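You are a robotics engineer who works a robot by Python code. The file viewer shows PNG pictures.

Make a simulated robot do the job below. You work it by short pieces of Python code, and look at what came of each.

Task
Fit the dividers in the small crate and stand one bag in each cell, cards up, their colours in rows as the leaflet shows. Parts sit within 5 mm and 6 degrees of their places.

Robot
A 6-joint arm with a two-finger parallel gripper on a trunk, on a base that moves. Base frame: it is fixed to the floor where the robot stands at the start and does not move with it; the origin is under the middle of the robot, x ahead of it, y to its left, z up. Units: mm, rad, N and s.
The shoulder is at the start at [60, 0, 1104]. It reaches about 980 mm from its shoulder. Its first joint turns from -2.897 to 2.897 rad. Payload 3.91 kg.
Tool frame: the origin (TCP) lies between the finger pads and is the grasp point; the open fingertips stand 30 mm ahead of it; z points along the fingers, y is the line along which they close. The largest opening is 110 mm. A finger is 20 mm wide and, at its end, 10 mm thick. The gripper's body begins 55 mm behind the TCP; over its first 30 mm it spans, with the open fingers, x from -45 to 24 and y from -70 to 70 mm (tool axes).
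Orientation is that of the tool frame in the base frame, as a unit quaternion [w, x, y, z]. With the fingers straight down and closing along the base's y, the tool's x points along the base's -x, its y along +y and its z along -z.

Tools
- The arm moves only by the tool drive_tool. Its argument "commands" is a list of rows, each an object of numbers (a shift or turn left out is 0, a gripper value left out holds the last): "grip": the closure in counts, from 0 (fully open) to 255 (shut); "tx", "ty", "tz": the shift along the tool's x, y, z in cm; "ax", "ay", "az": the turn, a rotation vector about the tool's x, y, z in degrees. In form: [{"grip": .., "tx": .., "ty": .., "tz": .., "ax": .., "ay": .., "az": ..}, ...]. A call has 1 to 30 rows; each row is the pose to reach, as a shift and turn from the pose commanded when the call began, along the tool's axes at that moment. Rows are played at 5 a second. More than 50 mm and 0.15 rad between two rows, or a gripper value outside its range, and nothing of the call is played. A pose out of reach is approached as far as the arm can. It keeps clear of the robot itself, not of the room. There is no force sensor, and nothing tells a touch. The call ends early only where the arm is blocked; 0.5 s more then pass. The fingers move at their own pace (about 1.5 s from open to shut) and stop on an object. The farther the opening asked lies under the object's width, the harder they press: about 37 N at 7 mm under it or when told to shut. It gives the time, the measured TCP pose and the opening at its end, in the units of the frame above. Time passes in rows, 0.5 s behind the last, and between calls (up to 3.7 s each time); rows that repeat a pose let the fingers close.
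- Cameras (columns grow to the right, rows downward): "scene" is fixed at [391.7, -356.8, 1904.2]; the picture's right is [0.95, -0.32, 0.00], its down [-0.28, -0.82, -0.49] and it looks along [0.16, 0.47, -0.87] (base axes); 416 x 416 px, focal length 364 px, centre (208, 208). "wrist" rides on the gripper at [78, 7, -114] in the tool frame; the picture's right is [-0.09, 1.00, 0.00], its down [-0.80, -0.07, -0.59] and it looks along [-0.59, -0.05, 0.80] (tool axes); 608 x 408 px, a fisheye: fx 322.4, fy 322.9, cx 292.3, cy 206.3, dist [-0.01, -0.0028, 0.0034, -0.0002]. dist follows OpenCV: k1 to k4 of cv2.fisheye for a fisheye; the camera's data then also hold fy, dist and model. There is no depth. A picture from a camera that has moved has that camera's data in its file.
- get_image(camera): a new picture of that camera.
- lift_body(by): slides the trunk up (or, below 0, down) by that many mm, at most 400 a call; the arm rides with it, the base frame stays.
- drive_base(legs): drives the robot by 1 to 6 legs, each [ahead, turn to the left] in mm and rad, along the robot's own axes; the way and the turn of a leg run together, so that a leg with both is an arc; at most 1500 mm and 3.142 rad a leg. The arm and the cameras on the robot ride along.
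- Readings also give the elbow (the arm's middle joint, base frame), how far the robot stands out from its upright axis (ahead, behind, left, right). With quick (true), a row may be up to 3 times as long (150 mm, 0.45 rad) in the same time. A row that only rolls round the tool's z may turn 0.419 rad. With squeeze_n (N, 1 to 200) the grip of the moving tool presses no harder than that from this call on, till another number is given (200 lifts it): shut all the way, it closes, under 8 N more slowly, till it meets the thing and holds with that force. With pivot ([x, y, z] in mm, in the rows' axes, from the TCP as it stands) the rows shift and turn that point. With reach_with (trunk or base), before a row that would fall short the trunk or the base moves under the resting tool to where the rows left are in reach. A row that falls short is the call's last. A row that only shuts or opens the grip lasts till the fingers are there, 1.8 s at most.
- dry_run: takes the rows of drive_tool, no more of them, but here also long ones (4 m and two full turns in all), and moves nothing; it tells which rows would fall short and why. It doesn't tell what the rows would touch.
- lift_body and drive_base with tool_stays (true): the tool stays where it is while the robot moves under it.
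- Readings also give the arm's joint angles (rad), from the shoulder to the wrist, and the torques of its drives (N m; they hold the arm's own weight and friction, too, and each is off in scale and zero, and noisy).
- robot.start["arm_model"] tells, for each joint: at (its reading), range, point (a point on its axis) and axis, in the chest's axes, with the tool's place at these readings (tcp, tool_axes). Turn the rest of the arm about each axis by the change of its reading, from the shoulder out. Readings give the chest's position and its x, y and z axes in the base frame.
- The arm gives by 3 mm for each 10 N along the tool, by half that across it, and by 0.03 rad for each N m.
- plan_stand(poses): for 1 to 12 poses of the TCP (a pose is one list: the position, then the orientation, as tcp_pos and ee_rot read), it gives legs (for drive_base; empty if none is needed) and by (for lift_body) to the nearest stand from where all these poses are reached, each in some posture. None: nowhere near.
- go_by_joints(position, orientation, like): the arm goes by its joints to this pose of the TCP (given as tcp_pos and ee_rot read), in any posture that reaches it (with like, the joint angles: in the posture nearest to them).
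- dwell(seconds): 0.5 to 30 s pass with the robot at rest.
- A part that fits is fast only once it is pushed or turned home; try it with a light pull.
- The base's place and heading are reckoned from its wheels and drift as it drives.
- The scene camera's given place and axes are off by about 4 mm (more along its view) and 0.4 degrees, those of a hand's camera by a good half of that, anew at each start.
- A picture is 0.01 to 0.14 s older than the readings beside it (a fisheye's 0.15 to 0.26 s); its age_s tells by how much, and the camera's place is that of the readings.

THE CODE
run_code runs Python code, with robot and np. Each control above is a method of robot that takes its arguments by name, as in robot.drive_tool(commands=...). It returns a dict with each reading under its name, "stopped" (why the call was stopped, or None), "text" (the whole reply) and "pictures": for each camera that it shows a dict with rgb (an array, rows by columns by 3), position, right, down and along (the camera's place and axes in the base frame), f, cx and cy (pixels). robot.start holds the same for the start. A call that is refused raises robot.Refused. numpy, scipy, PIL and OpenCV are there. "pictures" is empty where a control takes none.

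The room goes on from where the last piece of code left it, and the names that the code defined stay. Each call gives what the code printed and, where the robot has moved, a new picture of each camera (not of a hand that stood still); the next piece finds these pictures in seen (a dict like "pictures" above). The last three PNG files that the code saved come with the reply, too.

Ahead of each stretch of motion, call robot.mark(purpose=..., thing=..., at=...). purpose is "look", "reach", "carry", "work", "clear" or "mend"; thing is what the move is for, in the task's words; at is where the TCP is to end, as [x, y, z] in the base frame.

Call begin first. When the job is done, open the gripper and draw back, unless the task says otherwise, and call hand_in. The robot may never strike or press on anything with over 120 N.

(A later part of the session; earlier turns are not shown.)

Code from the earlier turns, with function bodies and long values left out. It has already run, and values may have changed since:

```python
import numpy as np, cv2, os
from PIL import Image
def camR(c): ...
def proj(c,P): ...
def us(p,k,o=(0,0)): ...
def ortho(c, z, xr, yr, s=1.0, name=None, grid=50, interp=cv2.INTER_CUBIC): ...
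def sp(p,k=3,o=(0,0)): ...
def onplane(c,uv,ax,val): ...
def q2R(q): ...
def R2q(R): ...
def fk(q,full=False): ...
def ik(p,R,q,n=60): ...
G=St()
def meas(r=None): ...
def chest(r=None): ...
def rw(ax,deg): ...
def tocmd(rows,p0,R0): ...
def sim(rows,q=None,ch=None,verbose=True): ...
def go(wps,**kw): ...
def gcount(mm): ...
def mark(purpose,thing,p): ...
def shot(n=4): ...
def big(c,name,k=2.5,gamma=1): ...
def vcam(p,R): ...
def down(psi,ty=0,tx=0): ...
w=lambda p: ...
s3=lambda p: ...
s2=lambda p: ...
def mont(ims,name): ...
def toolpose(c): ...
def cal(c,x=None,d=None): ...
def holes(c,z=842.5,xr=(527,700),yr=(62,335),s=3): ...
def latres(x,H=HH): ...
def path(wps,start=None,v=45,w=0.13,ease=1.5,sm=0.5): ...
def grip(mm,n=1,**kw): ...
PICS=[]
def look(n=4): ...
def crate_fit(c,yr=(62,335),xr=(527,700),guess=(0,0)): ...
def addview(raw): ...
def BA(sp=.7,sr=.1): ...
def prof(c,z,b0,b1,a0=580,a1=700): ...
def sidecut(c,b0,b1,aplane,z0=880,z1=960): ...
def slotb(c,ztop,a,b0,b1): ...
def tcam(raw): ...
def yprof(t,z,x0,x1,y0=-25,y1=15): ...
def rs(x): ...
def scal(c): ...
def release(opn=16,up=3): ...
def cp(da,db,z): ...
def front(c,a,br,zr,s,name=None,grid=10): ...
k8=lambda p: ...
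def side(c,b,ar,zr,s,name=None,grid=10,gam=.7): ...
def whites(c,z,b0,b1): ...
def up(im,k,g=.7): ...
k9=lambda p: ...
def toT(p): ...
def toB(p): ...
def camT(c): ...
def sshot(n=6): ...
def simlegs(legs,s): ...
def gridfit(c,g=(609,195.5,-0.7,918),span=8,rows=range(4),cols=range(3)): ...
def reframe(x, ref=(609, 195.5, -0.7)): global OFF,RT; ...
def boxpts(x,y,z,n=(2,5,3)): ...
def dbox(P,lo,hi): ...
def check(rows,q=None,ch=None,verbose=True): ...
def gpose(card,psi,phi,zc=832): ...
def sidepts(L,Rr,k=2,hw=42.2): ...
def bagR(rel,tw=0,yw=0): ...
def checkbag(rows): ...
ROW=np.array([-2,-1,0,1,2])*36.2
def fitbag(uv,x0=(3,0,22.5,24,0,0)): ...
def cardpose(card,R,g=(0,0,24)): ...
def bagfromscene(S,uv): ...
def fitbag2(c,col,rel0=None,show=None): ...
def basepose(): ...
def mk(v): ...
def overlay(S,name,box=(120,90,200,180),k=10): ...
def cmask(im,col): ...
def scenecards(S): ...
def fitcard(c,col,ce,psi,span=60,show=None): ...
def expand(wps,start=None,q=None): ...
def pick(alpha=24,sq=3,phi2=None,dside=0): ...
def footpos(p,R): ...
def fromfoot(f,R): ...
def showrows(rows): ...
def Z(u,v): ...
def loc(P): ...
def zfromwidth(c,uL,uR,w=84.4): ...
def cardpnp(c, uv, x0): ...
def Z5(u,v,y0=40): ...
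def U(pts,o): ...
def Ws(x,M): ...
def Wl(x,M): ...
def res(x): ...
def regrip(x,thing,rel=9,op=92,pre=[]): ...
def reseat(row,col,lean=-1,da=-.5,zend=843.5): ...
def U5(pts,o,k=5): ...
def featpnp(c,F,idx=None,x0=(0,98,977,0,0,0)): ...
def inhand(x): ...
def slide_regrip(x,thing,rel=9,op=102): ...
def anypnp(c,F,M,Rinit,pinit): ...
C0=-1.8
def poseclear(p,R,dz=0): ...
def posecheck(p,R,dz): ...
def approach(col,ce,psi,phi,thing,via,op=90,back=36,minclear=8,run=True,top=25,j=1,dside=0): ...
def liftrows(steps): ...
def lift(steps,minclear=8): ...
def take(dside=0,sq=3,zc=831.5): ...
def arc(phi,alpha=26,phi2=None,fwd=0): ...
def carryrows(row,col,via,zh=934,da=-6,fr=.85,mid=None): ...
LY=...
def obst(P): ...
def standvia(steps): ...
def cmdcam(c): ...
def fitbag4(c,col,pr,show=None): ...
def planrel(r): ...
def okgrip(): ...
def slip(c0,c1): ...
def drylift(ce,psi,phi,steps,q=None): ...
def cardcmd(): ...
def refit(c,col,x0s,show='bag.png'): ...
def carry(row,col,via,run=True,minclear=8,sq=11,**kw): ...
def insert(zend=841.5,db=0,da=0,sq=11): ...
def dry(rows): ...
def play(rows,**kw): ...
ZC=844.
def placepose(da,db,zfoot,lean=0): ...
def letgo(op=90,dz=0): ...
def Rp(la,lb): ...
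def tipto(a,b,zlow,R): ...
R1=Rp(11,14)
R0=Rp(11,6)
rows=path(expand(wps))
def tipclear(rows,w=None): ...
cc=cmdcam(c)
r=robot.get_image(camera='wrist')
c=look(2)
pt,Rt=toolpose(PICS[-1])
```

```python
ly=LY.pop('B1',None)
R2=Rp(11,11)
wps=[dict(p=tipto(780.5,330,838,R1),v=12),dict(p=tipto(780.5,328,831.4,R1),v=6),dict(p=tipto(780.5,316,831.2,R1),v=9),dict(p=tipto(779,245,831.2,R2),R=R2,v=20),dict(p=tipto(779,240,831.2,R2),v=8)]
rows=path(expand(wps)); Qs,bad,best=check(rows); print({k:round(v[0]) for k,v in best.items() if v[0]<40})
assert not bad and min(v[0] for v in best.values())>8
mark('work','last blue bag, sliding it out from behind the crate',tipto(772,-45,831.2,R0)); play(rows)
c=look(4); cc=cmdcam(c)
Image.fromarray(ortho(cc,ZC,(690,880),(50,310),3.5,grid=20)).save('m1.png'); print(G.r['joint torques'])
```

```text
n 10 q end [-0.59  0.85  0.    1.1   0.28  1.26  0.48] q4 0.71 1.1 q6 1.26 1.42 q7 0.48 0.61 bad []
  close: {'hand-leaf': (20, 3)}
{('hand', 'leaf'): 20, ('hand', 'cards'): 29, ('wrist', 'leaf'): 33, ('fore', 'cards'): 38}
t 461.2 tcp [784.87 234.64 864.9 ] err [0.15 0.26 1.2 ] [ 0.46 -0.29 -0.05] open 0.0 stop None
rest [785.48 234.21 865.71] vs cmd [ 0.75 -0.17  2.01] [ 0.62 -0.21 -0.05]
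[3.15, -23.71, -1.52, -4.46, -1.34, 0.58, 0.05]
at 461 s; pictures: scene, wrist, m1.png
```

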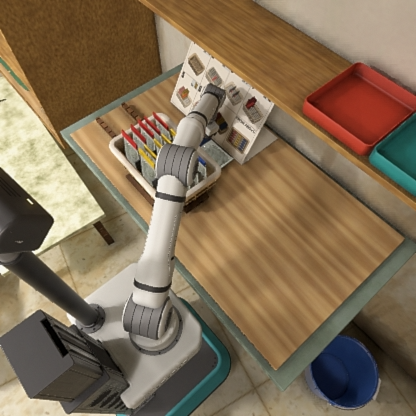

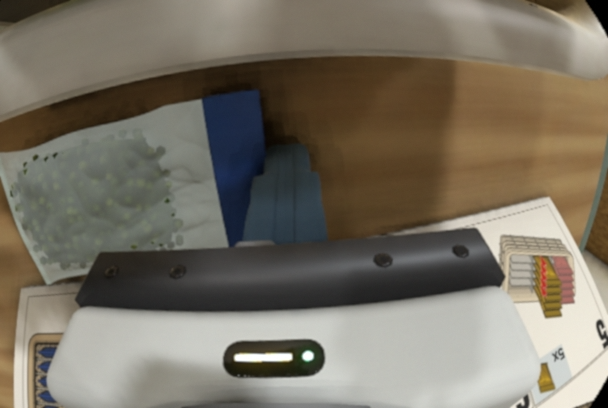

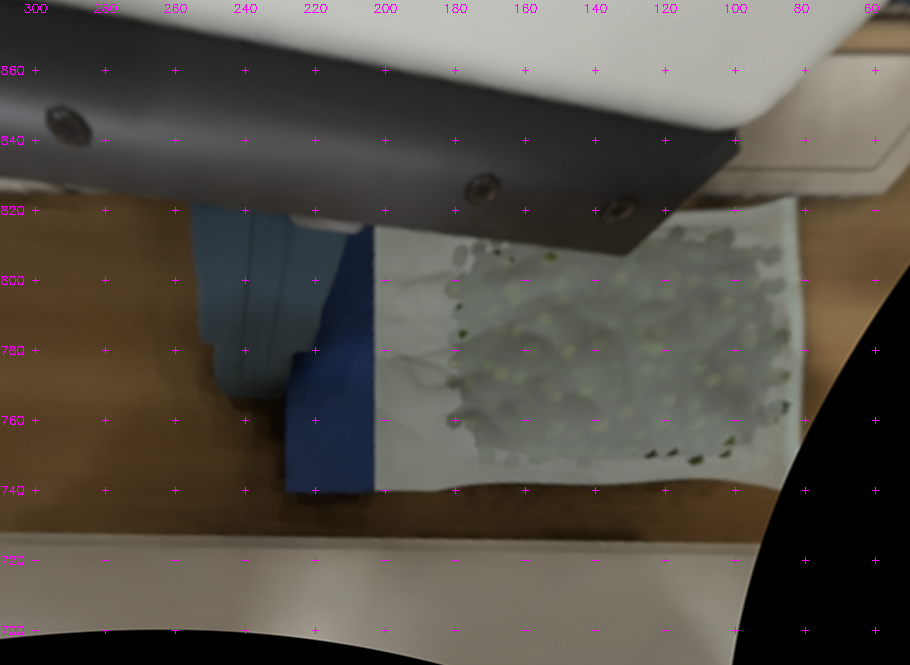

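```python
for b in (-10,-30,-50,-70):
  for phi in (20,30):
    p,R,s=gpose((781,b),270,phi); cp_,cR=chest()
    q,e=ik(cR.T@(p-cp_),cR.T@R,np.array([-.3,.6,0,1.4,-.5,1.2,1.8]))
    G_tk=G.tk; G.tk=(np.array([781,b]),270,phi,s)
    rows=[(p,R,gcount(96))]*2+[(p-R[:,2]*35+[0,0,16],R,gcount(96))]
    Qs,bad,best=check(rows,q=q,verbose=False); G.tk=G_tk
    print(b,phi,q.round(2),round(e,1),{k[0]+'-'+k[1]:round(v[0]) for k,v in best.items() if v[0]<40},tipclear(rows[:1])['leaf'])
```

```text
-10 20 [-0.45  0.59  0.    1.58 -0.34  1.15 -0.95] 0.0 {'hand-crate': -19, 'hand-leaf': 16, 'hand-cards': 35, 'wrist-crate': 35} (32, 0)
-10 30 [-0.51  0.65  0.    1.52 -0.47  1.27 -0.85] 0.0 {'hand-crate': -19, 'hand-leaf': 11, 'hand-cards': 35, 'wrist-crate': 26} (24, 0)
-30 20 [-0.42  0.58  0.    1.61 -0.35  1.13 -0.97] 0.0 {'hand-crate': 0, 'hand-leaf': 30, 'hand-cards': 36, 'wrist-crate': 35} (50, 0)
-30 30 [-0.48  0.63  0.    1.56 -0.49  1.25 -0.87] 0.0 {'hand-crate': -11, 'hand-leaf': 19, 'hand-cards': 35, 'wrist-crate': 26} (42, 0)
-50 20 [-0.39  0.56  0.    1.64 -0.36  1.1  -0.99] 0.0 {'hand-crate': 11, 'wrist-crate': 36} (69, 0)
-50 30 [-0.45  0.61  0.    1.6  -0.5   1.22 -0.88] 0.0 {'hand-crate': -5, 'hand-leaf': 29, 'hand-cards': 36, 'wrist-crate': 26} (61, 0)
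-70 20 [-0.36  0.54  0.    1.67 -0.37  1.08 -1.02] 0.0 {'hand-crate': 16} (89, 0)
-70 30 [-0.42  0.59  0.    1.63 -0.51  1.2  -0.9 ] 0.0 {'hand-crate': 11, 'hand-cards': 38, 'wrist-crate': 26} (81, 0)
at 461 s; pictures: none, as the robot has not moved
```

```python
R3=Rp(10,6)
wps=[dict(p=tipto(779.5,234,834.0,R2),v=7),dict(p=tipto(782,170,834.0,Rp(11,9)),R=Rp(11,9),v=20),dict(p=tipto(783,60,833.8,Rp(11,7)),R=Rp(11,7),v=26),dict(p=tipto(783,-32,833.6,R3),R=R3,v=26),dict(p=tipto(783,-45,833.6,R3),v=10)]
rows=path(expand(wps)); Qs,bad,best=check(rows); print({k:round(v[0]) for k,v in best.items() if v[0]<40})
assert not bad and min(v[0] for v in best.values())>8
mark('work','last blue bag, sliding it out from behind the crate',rows[-1][0]); play(rows)
c=look(4); cc=cmdcam(c)
Image.fromarray(ortho(cc,ZC,(690,880),(-230,30),3.5,grid=20)).save('m1.png'); print(G.r['joint torques'])
Sx=sshot(4); print(scenecards(Sx))
```

```text
n 15 q end [-0.2   0.57  0.    1.58  0.15  1.14  0.12] q4 1.1 1.58 q6 1.14 1.26 q7 0.12 0.48 bad []
  close: {'hand-leaf': (21, 7)}
{('hand', 'leaf'): 21, ('hand', 'cards'): 30, ('wrist', 'leaf'): 33}
t 464.5 tcp [789.15 -50.22 864.5 ] err [ 0.94 -2.13 -1.15] [ 0.11 -0.17 -0.14] open 0.0 stop None
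rest [789.36 -48.62 865.52] vs cmd [ 1.15 -0.54 -0.13] [ 0.23 -0.23 -0.1 ]
[-0.37, -22.2, -1.54, -6.63, -0.15, 0.34, -0.04]
[('b', [784.3, -68.7], np.float64(92.3), 2075), ('b', [632.7, 189.4], np.float64(177.4), 1350)]
at 465 s; pictures: scene, wrist, m1.png
```

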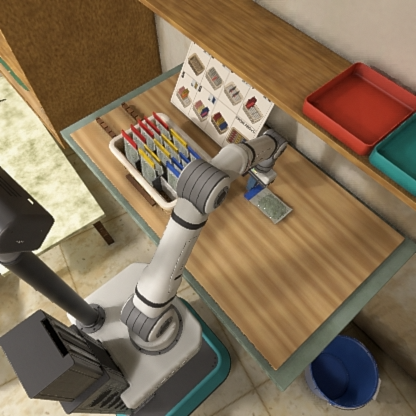

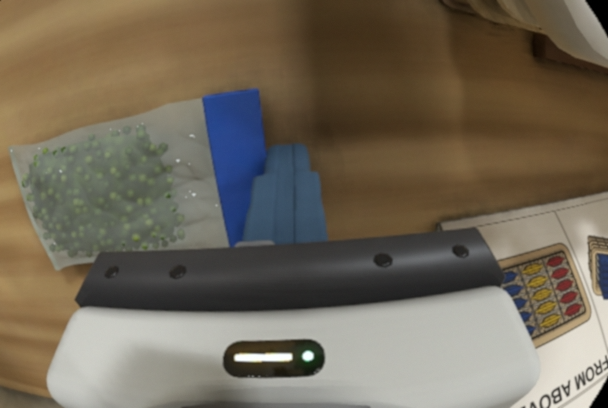

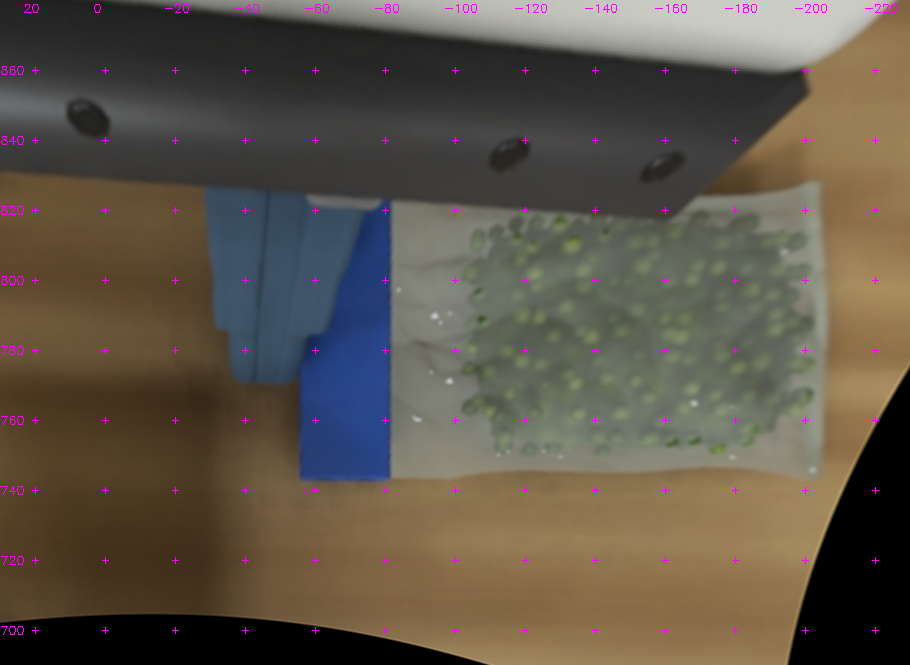

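```python
via=[dict(p=G.p+[0,6,14],v=12),dict(p=G.p+[0,6,36],g=gcount(50),R=rw('z',20)@G.R,v=25)]
for phi in (25,):
    rows=approach('b',(785,-68.8),270.5,phi,'last blue bag',via,op=96,top=16,j=0,run=False)
    for r_ in rows: print(r_[0].round(),r_[1][:,2].round(2),round(r_[2]))
    print(dry(rows)); print(tipclear(rows[1:]))
```

```text
n 19 q end [-0.39  0.57  0.    1.64 -0.45  1.14 -0.96] q4 1.47 1.64 q6 1.14 1.33 q7 -0.98 0.13 bad []
  close: {'hand-crate': (14, 17)}
  tips 25 zmax 908.0
[788. -46. 871.] [-0.17  0.1  -0.98] 255
[788. -42. 880.] [-0.18  0.1  -0.98] 246
[788. -42. 888.] [-0.19  0.08 -0.98] 208
[788. -42. 896.] [-0.19  0.05 -0.98] 167
[788. -42. 902.] [-0.2   0.02 -0.98] 137
[788. -43. 902.] [-0.21 -0.03 -0.98] 126
[787. -43. 903.] [-0.21 -0.08 -0.97] 115
[787. -43. 904.] [-0.2  -0.14 -0.97] 105
[787. -44. 904.] [-0.19 -0.19 -0.96] 95
[786. -44. 905.] [-0.17 -0.24 -0.96] 84
[786. -44. 906.] [-0.14 -0.28 -0.95] 74
[786. -45. 906.] [-0.11 -0.32 -0.94] 63
[785. -45. 907.] [-0.08 -0.36 -0.93] 53
[785. -45. 908.] [-0.04 -0.39 -0.92] 43
[785. -46. 905.] [-0.   -0.42 -0.91] 34
[785. -46. 895.] [ 0.   -0.42 -0.91] 32
[785. -46. 892.] [ 0.   -0.42 -0.91] 32
every row is in reach
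{'shelf': (269, 12), 'wall': (192, 12), 'table': (18, 0), 'crate': (29, 10), 'cab': (814, 6), 'leaf': (72, 14), 'cards': (85, 11)}
at 465 s; pictures: scene, wrist
```

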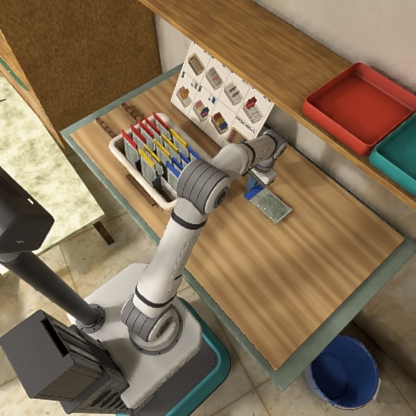

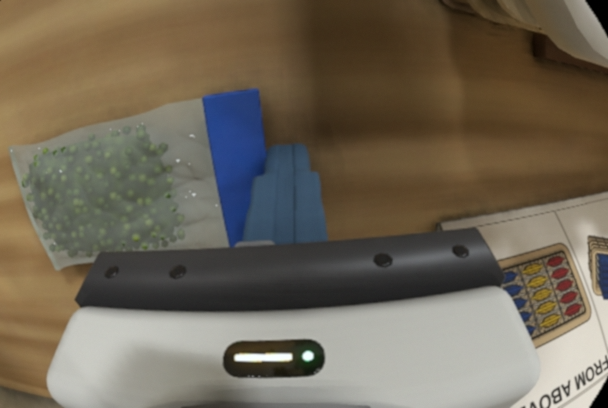

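```python
c=approach('b',(785,-68.8),270.5,25,'last blue bag',via,op=96,top=12,j=0)
```

```text
n 18 q end [-0.39  0.57  0.    1.64 -0.45  1.14 -0.96] q4 1.48 1.64 q6 1.14 1.33 q7 -0.98 0.13 bad []
  close: {'hand-crate': (14, 16)}
  tips 26 zmax 904.0
t 468.7 tcp [785.11 -46.34 891.4 ] err [ 0.31 -0.72 -0.82] [-0.07 -0.13 -0.03] open 95.8 stop None
rest [786.07 -47.02 891.77] vs cmd [ 1.27 -1.4  -0.44] [-0.    0.07 -0.11]
card [787.25 -73.09 270.     0.97] -3.6 moved [ 2.25 -4.29]
at 469 s; pictures: scene, wrist, card.png
```

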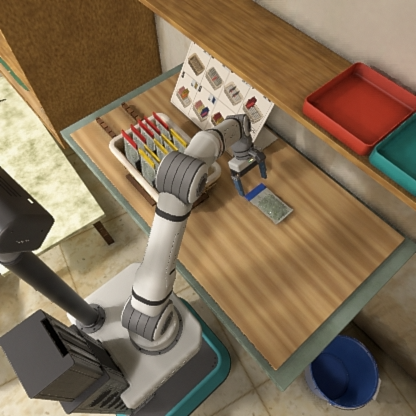

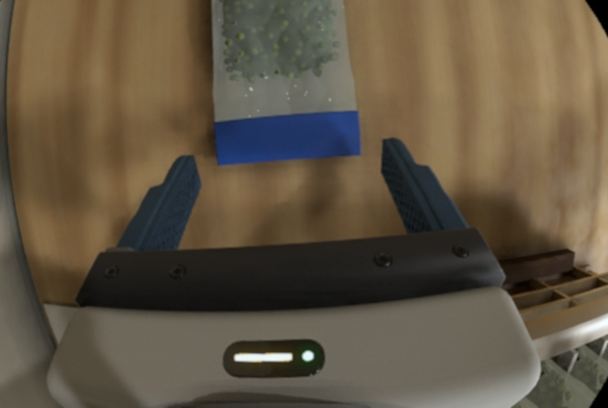

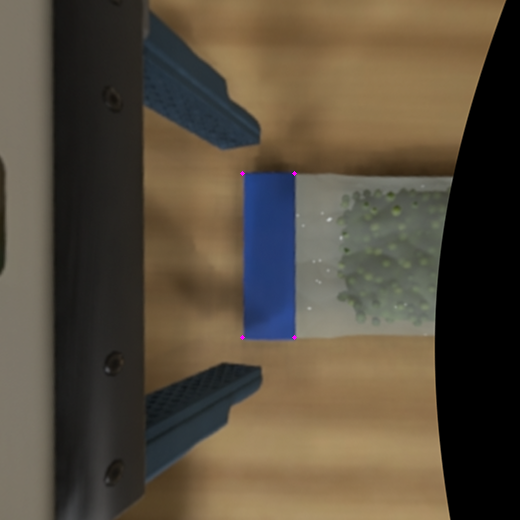

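```python
take(dside=0,zc=831.5)
c=lift(arc(25,32)); print(G.r['joint torques'])
```

```text
card [786.   -71.89 270.     0.97] -3.67 moved [-1.25  1.21]
n 4 q end [-0.38  0.57  0.    1.64 -0.45  1.14 -0.96] q4 1.6 1.64 q6 1.14 1.2 q7 -0.97 -0.96 bad []
  close: {'hand-crate': (16, 0)}
t 469.8 tcp [786.74 -62.94 863.4 ] err [0.75 0.43 0.48] [ 0.04 -0.04 -0.14] open 95.8 stop None
t 471.2 tcp [786.32 -63.74 863.5 ] err [ 0.32 -0.37  0.58] [ 0.28 -0.15 -0.05] open 84.2 stop None
n 7 q end [-0.34  0.48  0.    1.59 -0.43  1.26 -1.06] q4 1.59 1.63 q6 1.15 1.26 q7 -1.06 -0.97 bad []
  close: {'hand-crate': (18, 0)}
t 472.9 tcp [786.13 -84.89 934.2 ] err [ 0.13 -1.01 -0.25] [ 0.24 -0.34 -0.17] open 84.2 stop None
rest [787.12 -84.3  934.4 ] vs cmd [ 1.12 -0.42 -0.05] [ 0.27 -0.13 -0.21]
bag [-0.88 -0.17 26.56 29.31  1.19  0.29] -3.45
[-0.53, -20.57, -1.85, -6.78, -0.61, 0.39, -0.06]
at 473 s; pictures: scene, wrist, bag.png
```

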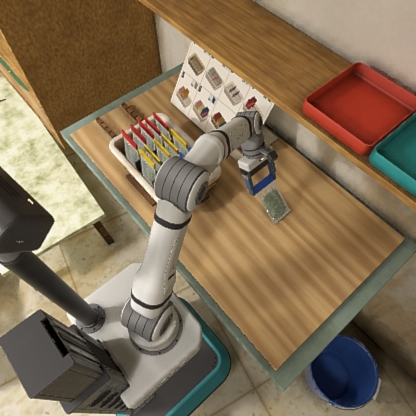

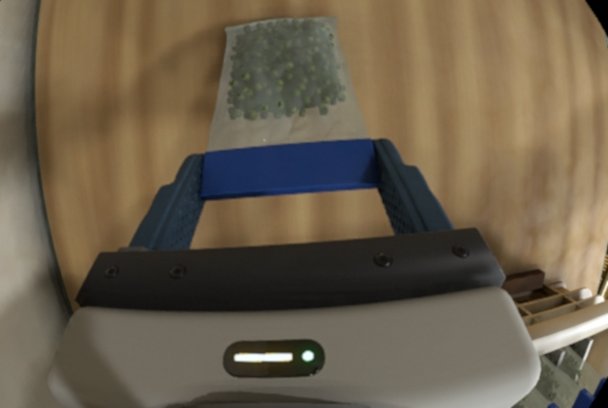

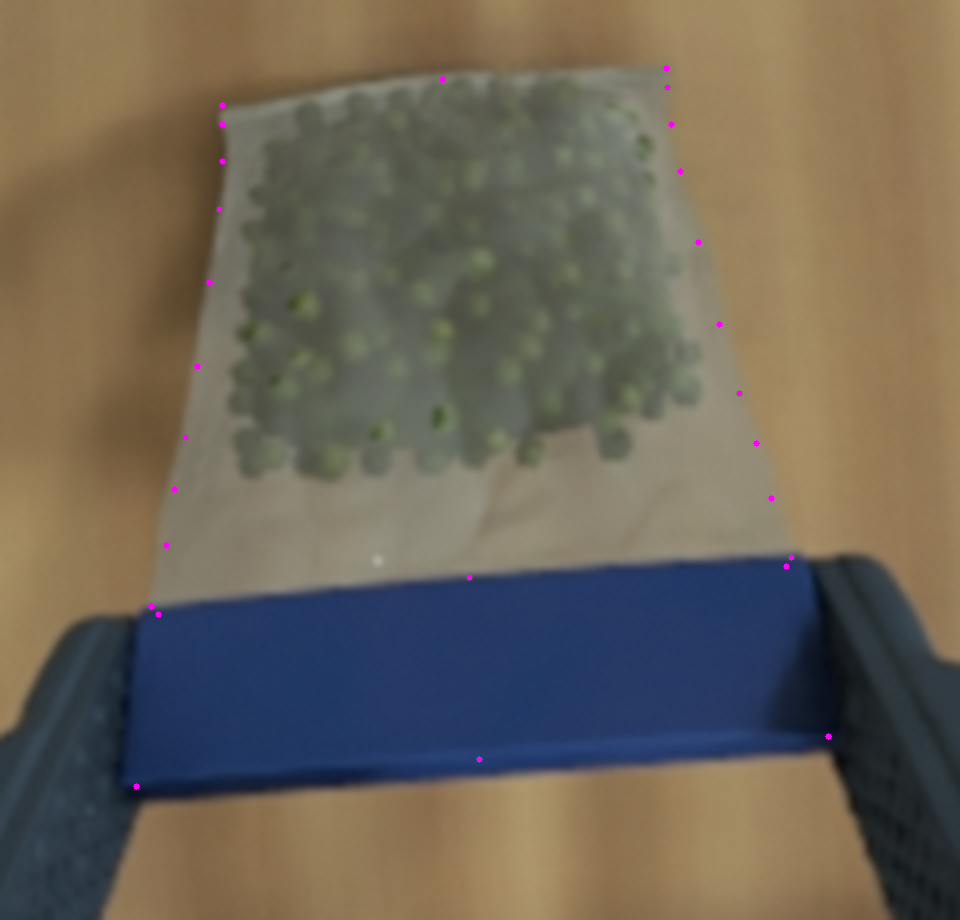

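```python
okgrip(); planrel(G.xb0[3]-1.3)
f0=footpos(G.p,G.R); print(f0)
def sv(steps):
    out=[]
    for df,dphi,yaw in steps:
        R=rw('z',yaw)@G.R@rw('y',dphi); out.append(dict(p=fromfoot(f0+df,R),R=R,w=.14,v=38))
    return out
via=[dict(p=G.p+[0,0,5],n=1)]+sv([([-50,12,10],-7,-8),([-105,45,14],-24,-25),([-160,90,42],-42,-48)])
rows=carry(0,'b',via,mid=[562,-50,958],fr=.8,run=False); print(dry(rows))
Qs,_=sim(rows,verbose=False); print(Qs[:,[0,1,3,4,5,6]].round(2).T)
```

```text
[ 786.86 -202.14  828.79]
n 21 q end [-1.02 -0.22  0.    2.03 -0.45  1.08  1.19] q4 1.59 2.11 q6 0.96 1.27 q7 -1.06 1.19 bad []
  close: {'wrist-shelf': (11, 2), 'fore-shelf': (11, 2)}
  bag close: {'table': (4, 0)}
[786. -84. 937.] [ 0.   -0.42 -0.91] [ 787. -202.  831.]
[774. -85. 946.] [-0.02 -0.38 -0.92] [ 769. -198.  835.]
[750. -87. 959.] [-0.04 -0.3  -0.95] [ 736. -189.  838.]
[735. -91. 969.] [-0.04 -0.2  -0.98] [ 715. -179.  839.]
[722. -94. 978.] [-0.03 -0.11 -0.99] [ 697. -168.  840.]
[707. -97. 988.] [-0.   -0.01 -1.  ] [ 681. -156.  843.]
[689. -98. 999.] [ 0.05  0.05 -1.  ] [ 664. -144.  849.]
[ 670.  -99. 1010.] [ 0.11  0.11 -0.99] [ 649. -132.  856.]
[ 651. -100. 1021.] [ 0.17  0.17 -0.97] [ 635. -120.  865.]
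[ 632.  -96. 1036.] [ 0.23  0.19 -0.95] [ 621. -107.  879.]
[ 613.  -84. 1059.] [ 0.28  0.18 -0.94] [605. -91. 900.]
[ 593.  -72. 1080.] [ 0.33  0.16 -0.93] [589. -76. 922.]
[ 573.  -61. 1101.] [ 0.37  0.13 -0.92] [573. -61. 942.]
[ 557.  -47. 1115.] [ 0.41  0.1  -0.91] [561. -45. 957.]
[ 546.  -27. 1116.] [ 0.43  0.08 -0.9 ] [554. -23. 957.]
[ 535.   -4. 1115.] [ 0.46  0.05 -0.89] [547.  -0. 957.]
[ 523.   32. 1114.] [ 0.47  0.04 -0.88] [536.  37. 956.]
[ 518.   68. 1111.] [ 0.47  0.04 -0.88] [532.  73. 953.]
[ 520.   90. 1104.] [ 0.47  0.04 -0.88] [533.  95. 946.]
[ 520.   94. 1094.] [ 0.47  0.04 -0.88] [533.  99. 936.]
[ 520.   94. 1092.] [ 0.47  0.04 -0.88] [533.  99. 934.]
every row is in reach
[[-0.34 -0.33 -0.31 -0.28 -0.24 -0.2  -0.18 -0.16 -0.15 -0.16 -0.22 -0.3  -0.39 -0.5  -0.63 -0.75 -0.89 -0.98 -1.02 -1.02 -1.02]
 [ 0.47  0.44  0.36  0.3   0.24  0.17  0.09  0.01 -0.08 -0.17 -0.25 -0.32 -0.38 -0.41 -0.42 -0.4  -0.35 -0.28 -0.23 -0.22 -0.22]
 [ 1.59  1.61  1.67  1.72  1.77  1.82  1.9   1.97  2.04  2.09  2.11  2.11  2.11  2.1   2.1   2.1   2.07  2.03  2.    2.02  2.03]
 [-0.43 -0.38 -0.29 -0.2  -0.1  -0.02  0.05  0.11  0.17  0.19  0.14  0.06 -0.02 -0.12 -0.22 -0.32 -0.39 -0.43 -0.44 -0.45 -0.45]
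 [ 1.27  1.27  1.26  1.22  1.19  1.15  1.1   1.04  0.99  0.96  0.96  0.98  1.01  1.04  1.04  1.07  1.1   1.12  1.1   1.08  1.08]
 [-1.06 -1.04 -1.   -0.97 -0.95 -0.92 -0.86 -0.8  -0.74 -0.62 -0.41 -0.18  0.07  0.31  0.56  0.8   1.01  1.12  1.17  1.19  1.19]]
at 473 s; pictures: scene, wrist
```

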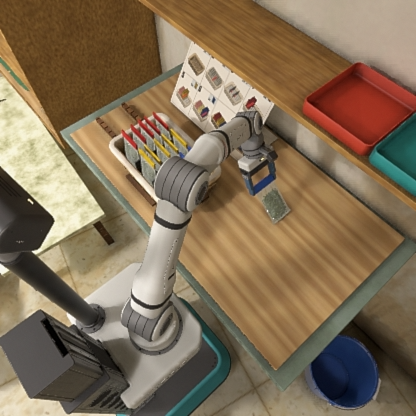

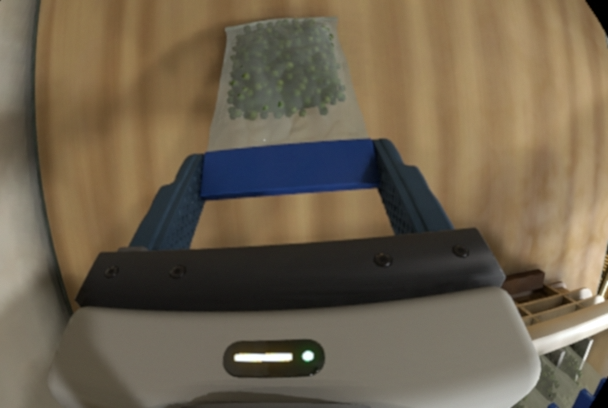

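```python
via=[dict(p=G.p+[-2,0,5],n=1)]+sv([([-58,12,10],-6,-8),([-108,45,14],-24,-25),([-160,90,42],-42,-48)])
c=carry(0,'b',via,mid=[562,-50,958],fr=.8); chov=c
```

```text
n 21 q end [-1.02 -0.22  0.    2.03 -0.45  1.08  1.19] q4 1.59 2.11 q6 0.96 1.27 q7 -1.06 1.19 bad []
  close: {'wrist-shelf': (17, 3), 'fore-shelf': (17, 3)}
  bag close: {'table': (5, 0)}
t 477.4 tcp [ 520.41   92.89 1089.7 ] err [ 0.27 -0.77 -2.25] [-0.46 -0.09 -0.22] open 83.9 stop None
rest [ 520.11   93.35 1090.42] vs cmd [-0.02 -0.31 -1.53] [-0.35 -0.02  0.06]
bag [-0.58 -0.14 26.52 26.97  0.98  0.25] -2.76
foot [-73.  -96.8 933.9]
at 477 s; pictures: scene, wrist, bag.png
```

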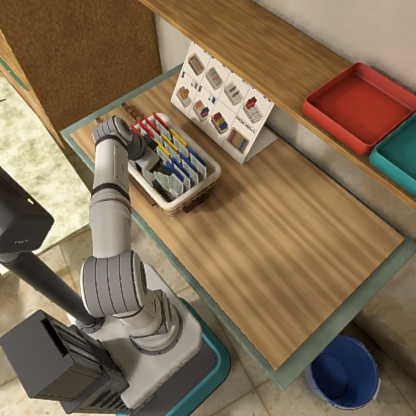

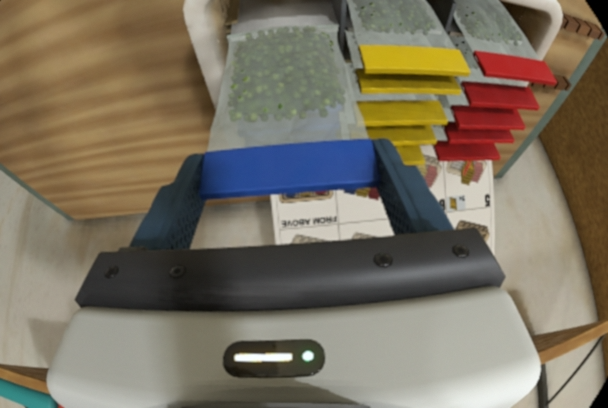

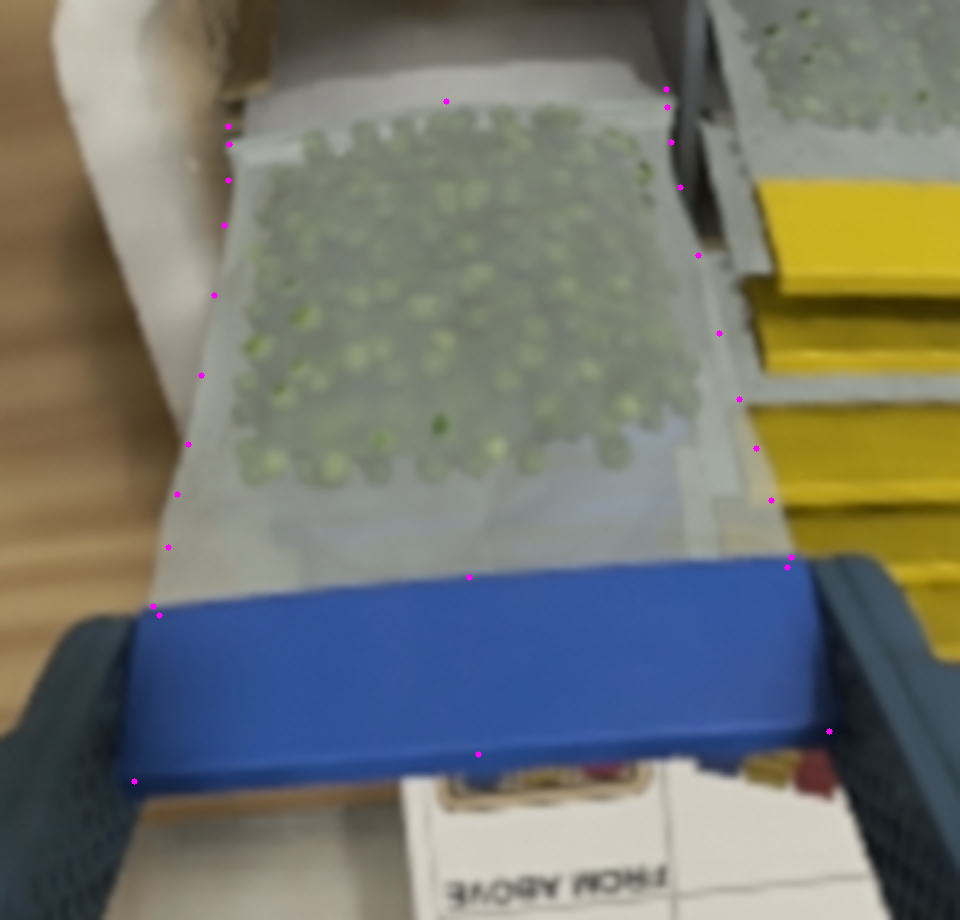

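```python
xb=G.xb2.copy(); xb[3]=26.1; G.bag=(xb[:3],bagR(*xb[3:])); print(loc(footpos(G.p,G.R)))
c=insert(zend=841.8,da=.8,db=.5); slip(chov,c); print(G.r['joint torques'])
```

```text
[-71.  -96.8 934. ]
n 8 q end [-0.96 -0.12  0.    2.17 -0.41  0.86  1.2 ] q4 2.03 2.17 q6 0.86 1.07 q7 1.17 1.23 bad []
  close: {}
t 479.4 tcp [530.88  93.75 998.3 ] err [ 0.87 -0.3  -2.4 ] [-0.04 -0.3   0.03] open 83.9 stop None
rest [530.36  94.08 999.31] vs cmd [ 0.35  0.03 -1.39] [-0.03 -0.3   0.09]
slip px 0 0 0.91
[-0.24, -7.87, -1.38, -7.49, -0.5, -0.09, 0.02]
at 479 s; pictures: scene, wrist, m1.png
```

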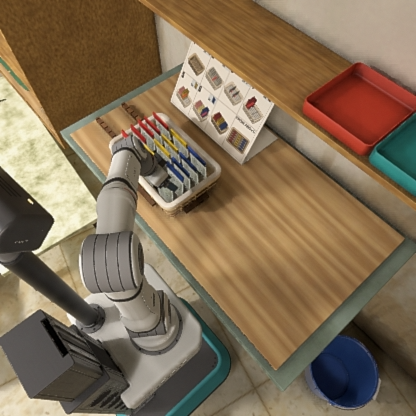

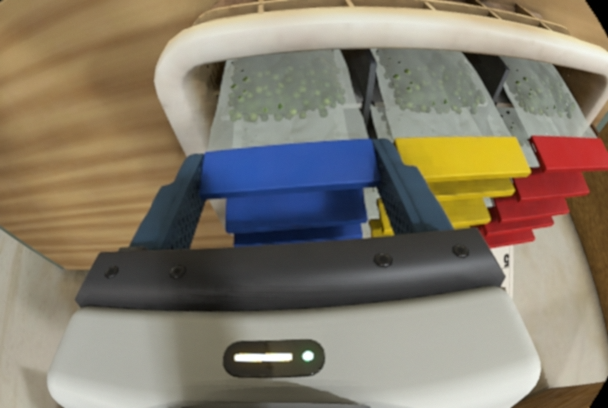

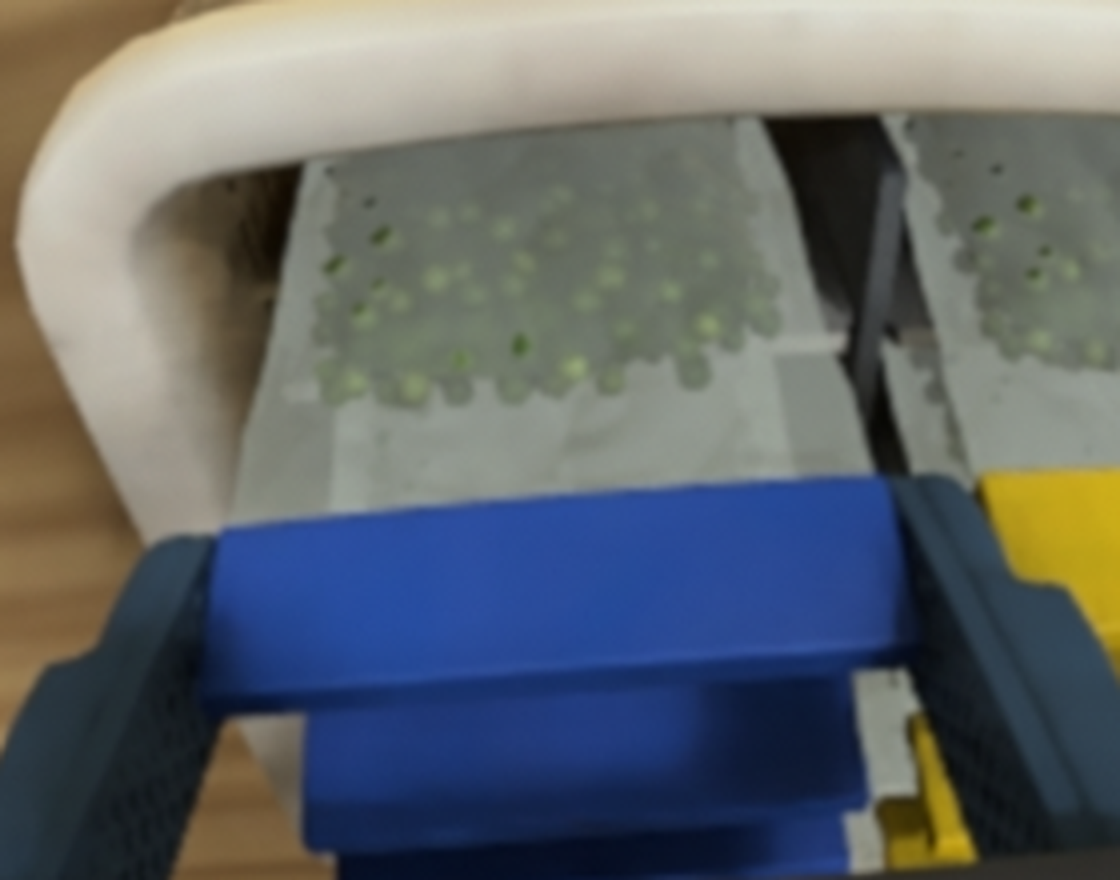

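```python
letgo(89)
c=look(4); cc=cmdcam(c); Image.fromarray(up(c['rgb'][0:230,170:420],4,1.0)).save('m1.png')
```

```text
t 480.2 tcp [530.98  93.71 998.1 ] err [ 0.97 -0.34 -2.6 ] [-0.04 -0.3   0.03] open 88.9 stop None
rest [530.45  94.05 999.21] vs cmd [ 0.44 -0.   -1.49] [-0.03 -0.3   0.09]
at 480 s; pictures: scene, wrist, m1.png
```

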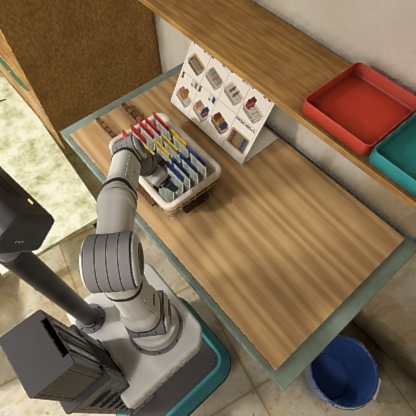

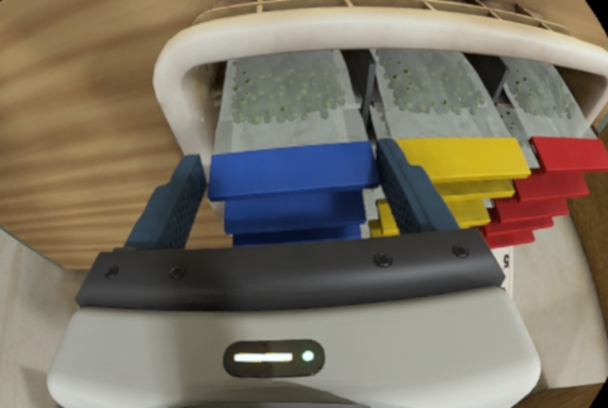

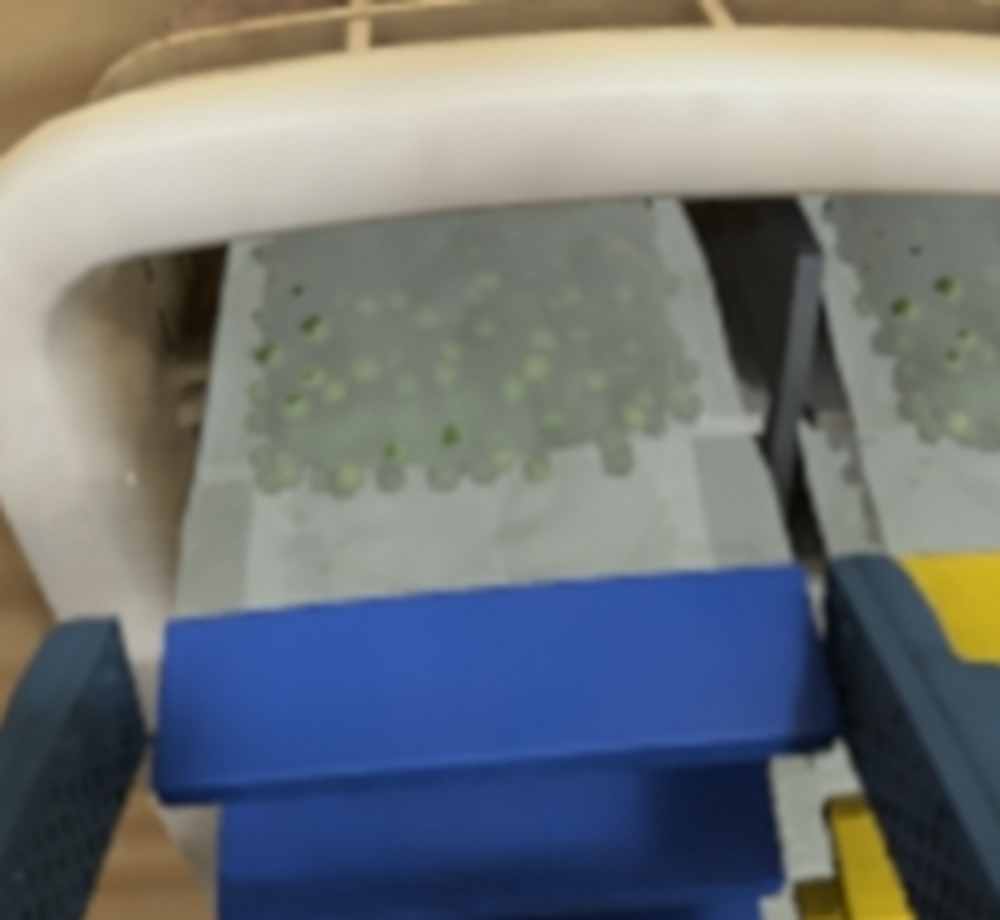

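```python
Re=down(179.2,-8)
pe=np.array([560,150,1125.])
rows=path(expand([dict(p=G.p+[-2,.5,12],v=12),dict(p=G.p+[-6,.5,44],v=28),dict(p=pe-[4,6,14],R=Re,g=0,v=35),dict(p=pe,v=10)]))
Qs,bad,best=check(rows); assert not bad and min(v[0] for v in best.values())>10
mark('clear','last blue bag',pe); play(rows)
c=look(6); cc=cmdcam(c); cfin=cc
Image.fromarray(up(c['rgb'][0:250,130:520],3.4,1.0)).save('m1.png')
Image.fromarray(ortho(cc,989,(490,730),(20,370),4,grid=0)).save('m2.png')
Sx=sshot(6); Image.fromarray(up(Sx['rgb'][95:220,100:230],8,.9)).save('m3.png')
```

```text
n 8 q end [-0.89  0.06  0.    1.6  -0.11  1.4   0.92] q4 1.6 2.17 q6 0.88 1.4 q7 0.92 1.19 bad []
  close: {}
t 482.2 tcp [ 558.53  149.79 1123.9 ] err [-1.47 -0.21 -1.1 ] [-0.48 -0.18  0.05] open 110.0 stop None
rest [ 559.78  148.94 1123.93] vs cmd [-0.22 -1.06 -1.07] [-0.21 -0.29  0.06]
Traceback (most recent call last):
  File "code239", line 7, in <module>
    Image.fromarray(up(c['rgb'][0:250,130:520],3.4,1.0)).save('m1.png')
                    ~~^^^^^^^^^^^^^^^^^^^^^^^^^^^^^^^^^
  File "code49", line 2, in up
    def up(im,k,g=.7): return np.array(Image.fromarray((255*(im/255.)**g).astype(np.uint8)).resize((im.shape[1]*k,im.shape[0]*k),Image.LANCZOS))
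                                       ~~~~~~~~~~~~~~~~~~~~~~~~~~~~~~~~~~~~~~~~~~~~~~~~~~~~~~~~~~~^^^^^^^^^^^^^^^^^^^^^^^^^^^^^^^^^^^^^^^^^^^^^
TypeError: 'float' object cannot be interpreted as an integer
at 482 s; pictures: scene, wrist
```

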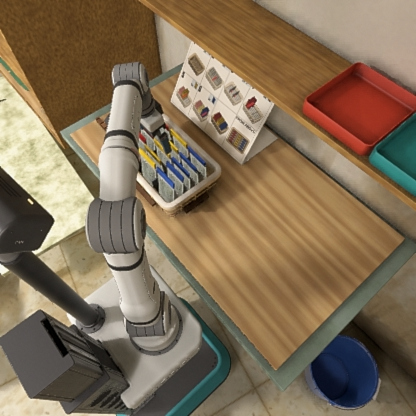

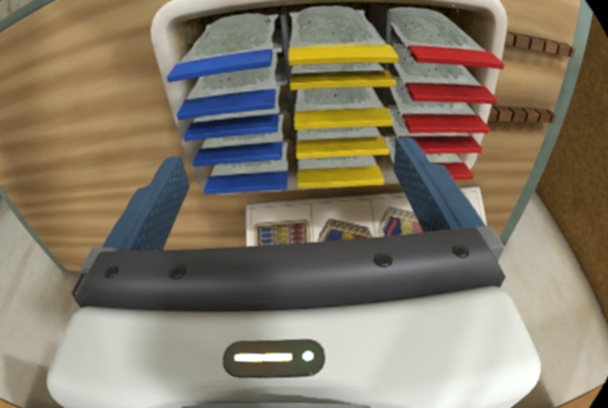

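```python
Image.fromarray(up(c['rgb'][0:250,130:520],3,1.0)).save('m1.png')
o=ortho(cc,989,(490,730),(20,370),4,grid=0).copy()
for r_ in ROW:
  for db in (-150,-48,50,150):
    P=cp(r_+C0,db,989); cv2.drawMarker(o,(int((370-P[1])*4),int((730-P[0])*4)),(255,0,255),0,10,1)
Image.fromarray(o).save('m2.png')
Sx=sshot(6); Image.fromarray(up(Sx['rgb'][95:220,100:230],8,.9)).save('m3.png')
```

```text
at 482 s; pictures: m1.png, m2.png, m3.png
```

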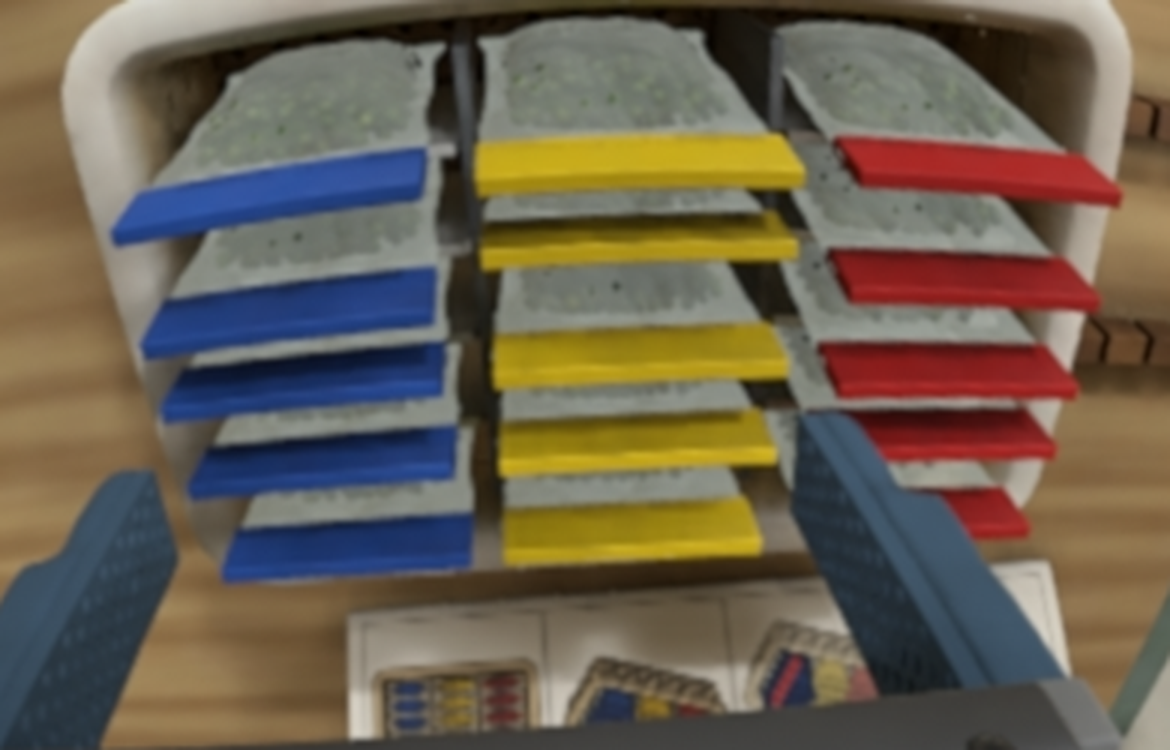

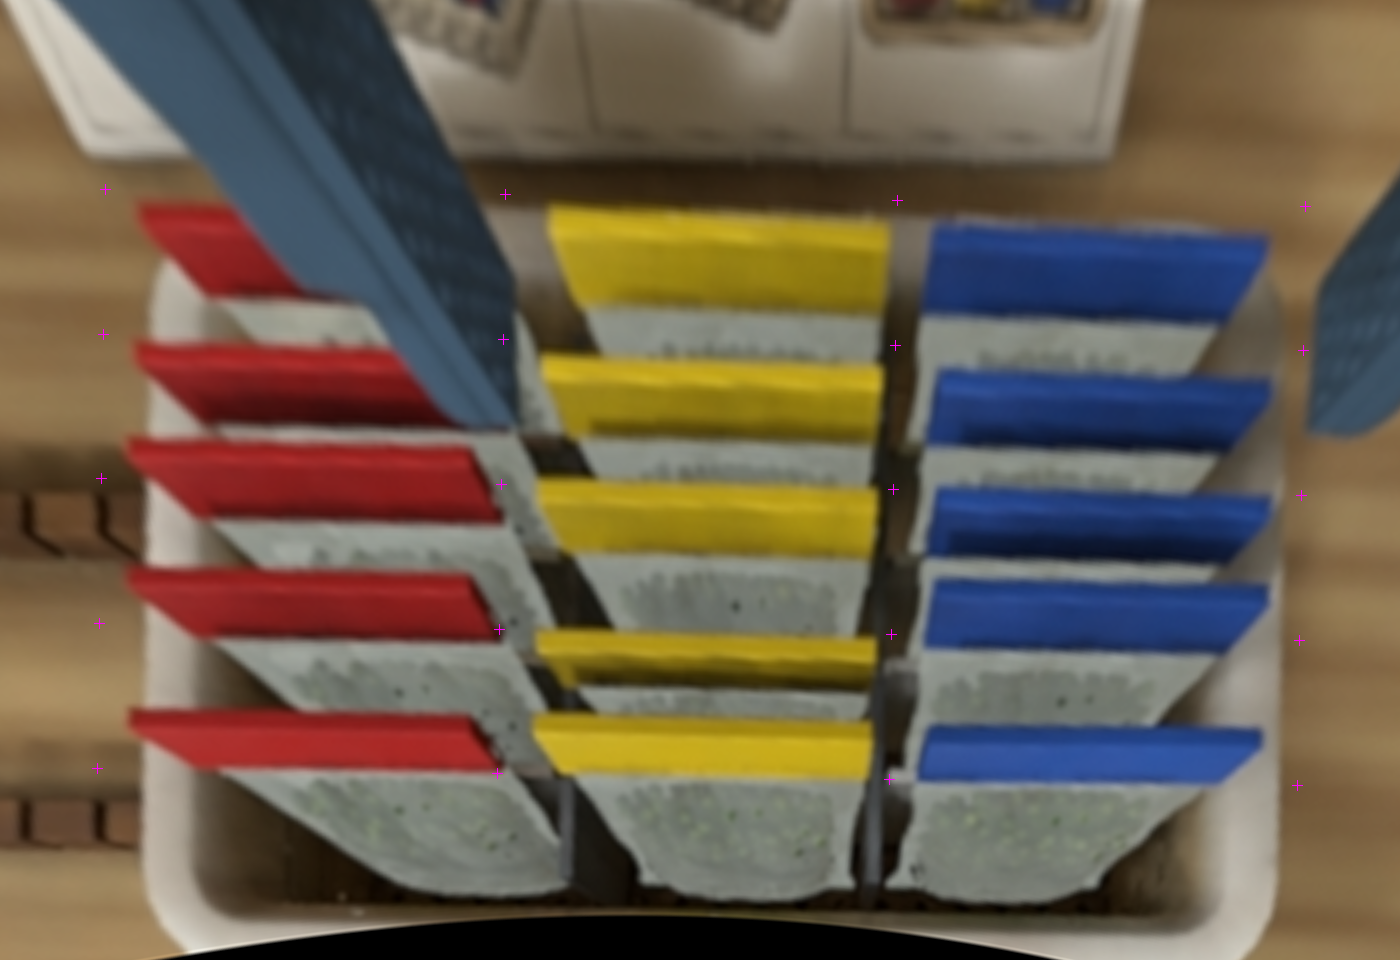

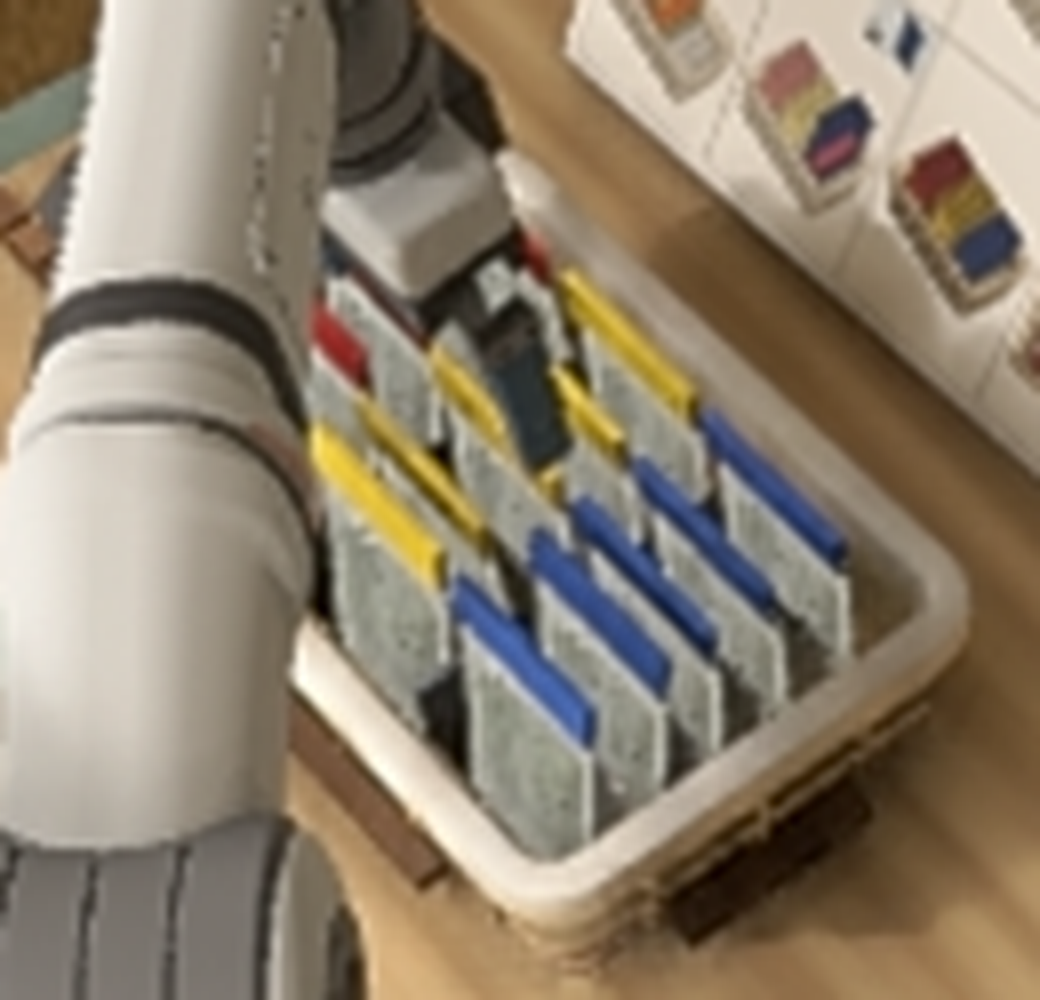

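Request:
hand_in()

```text
Handed in.
```

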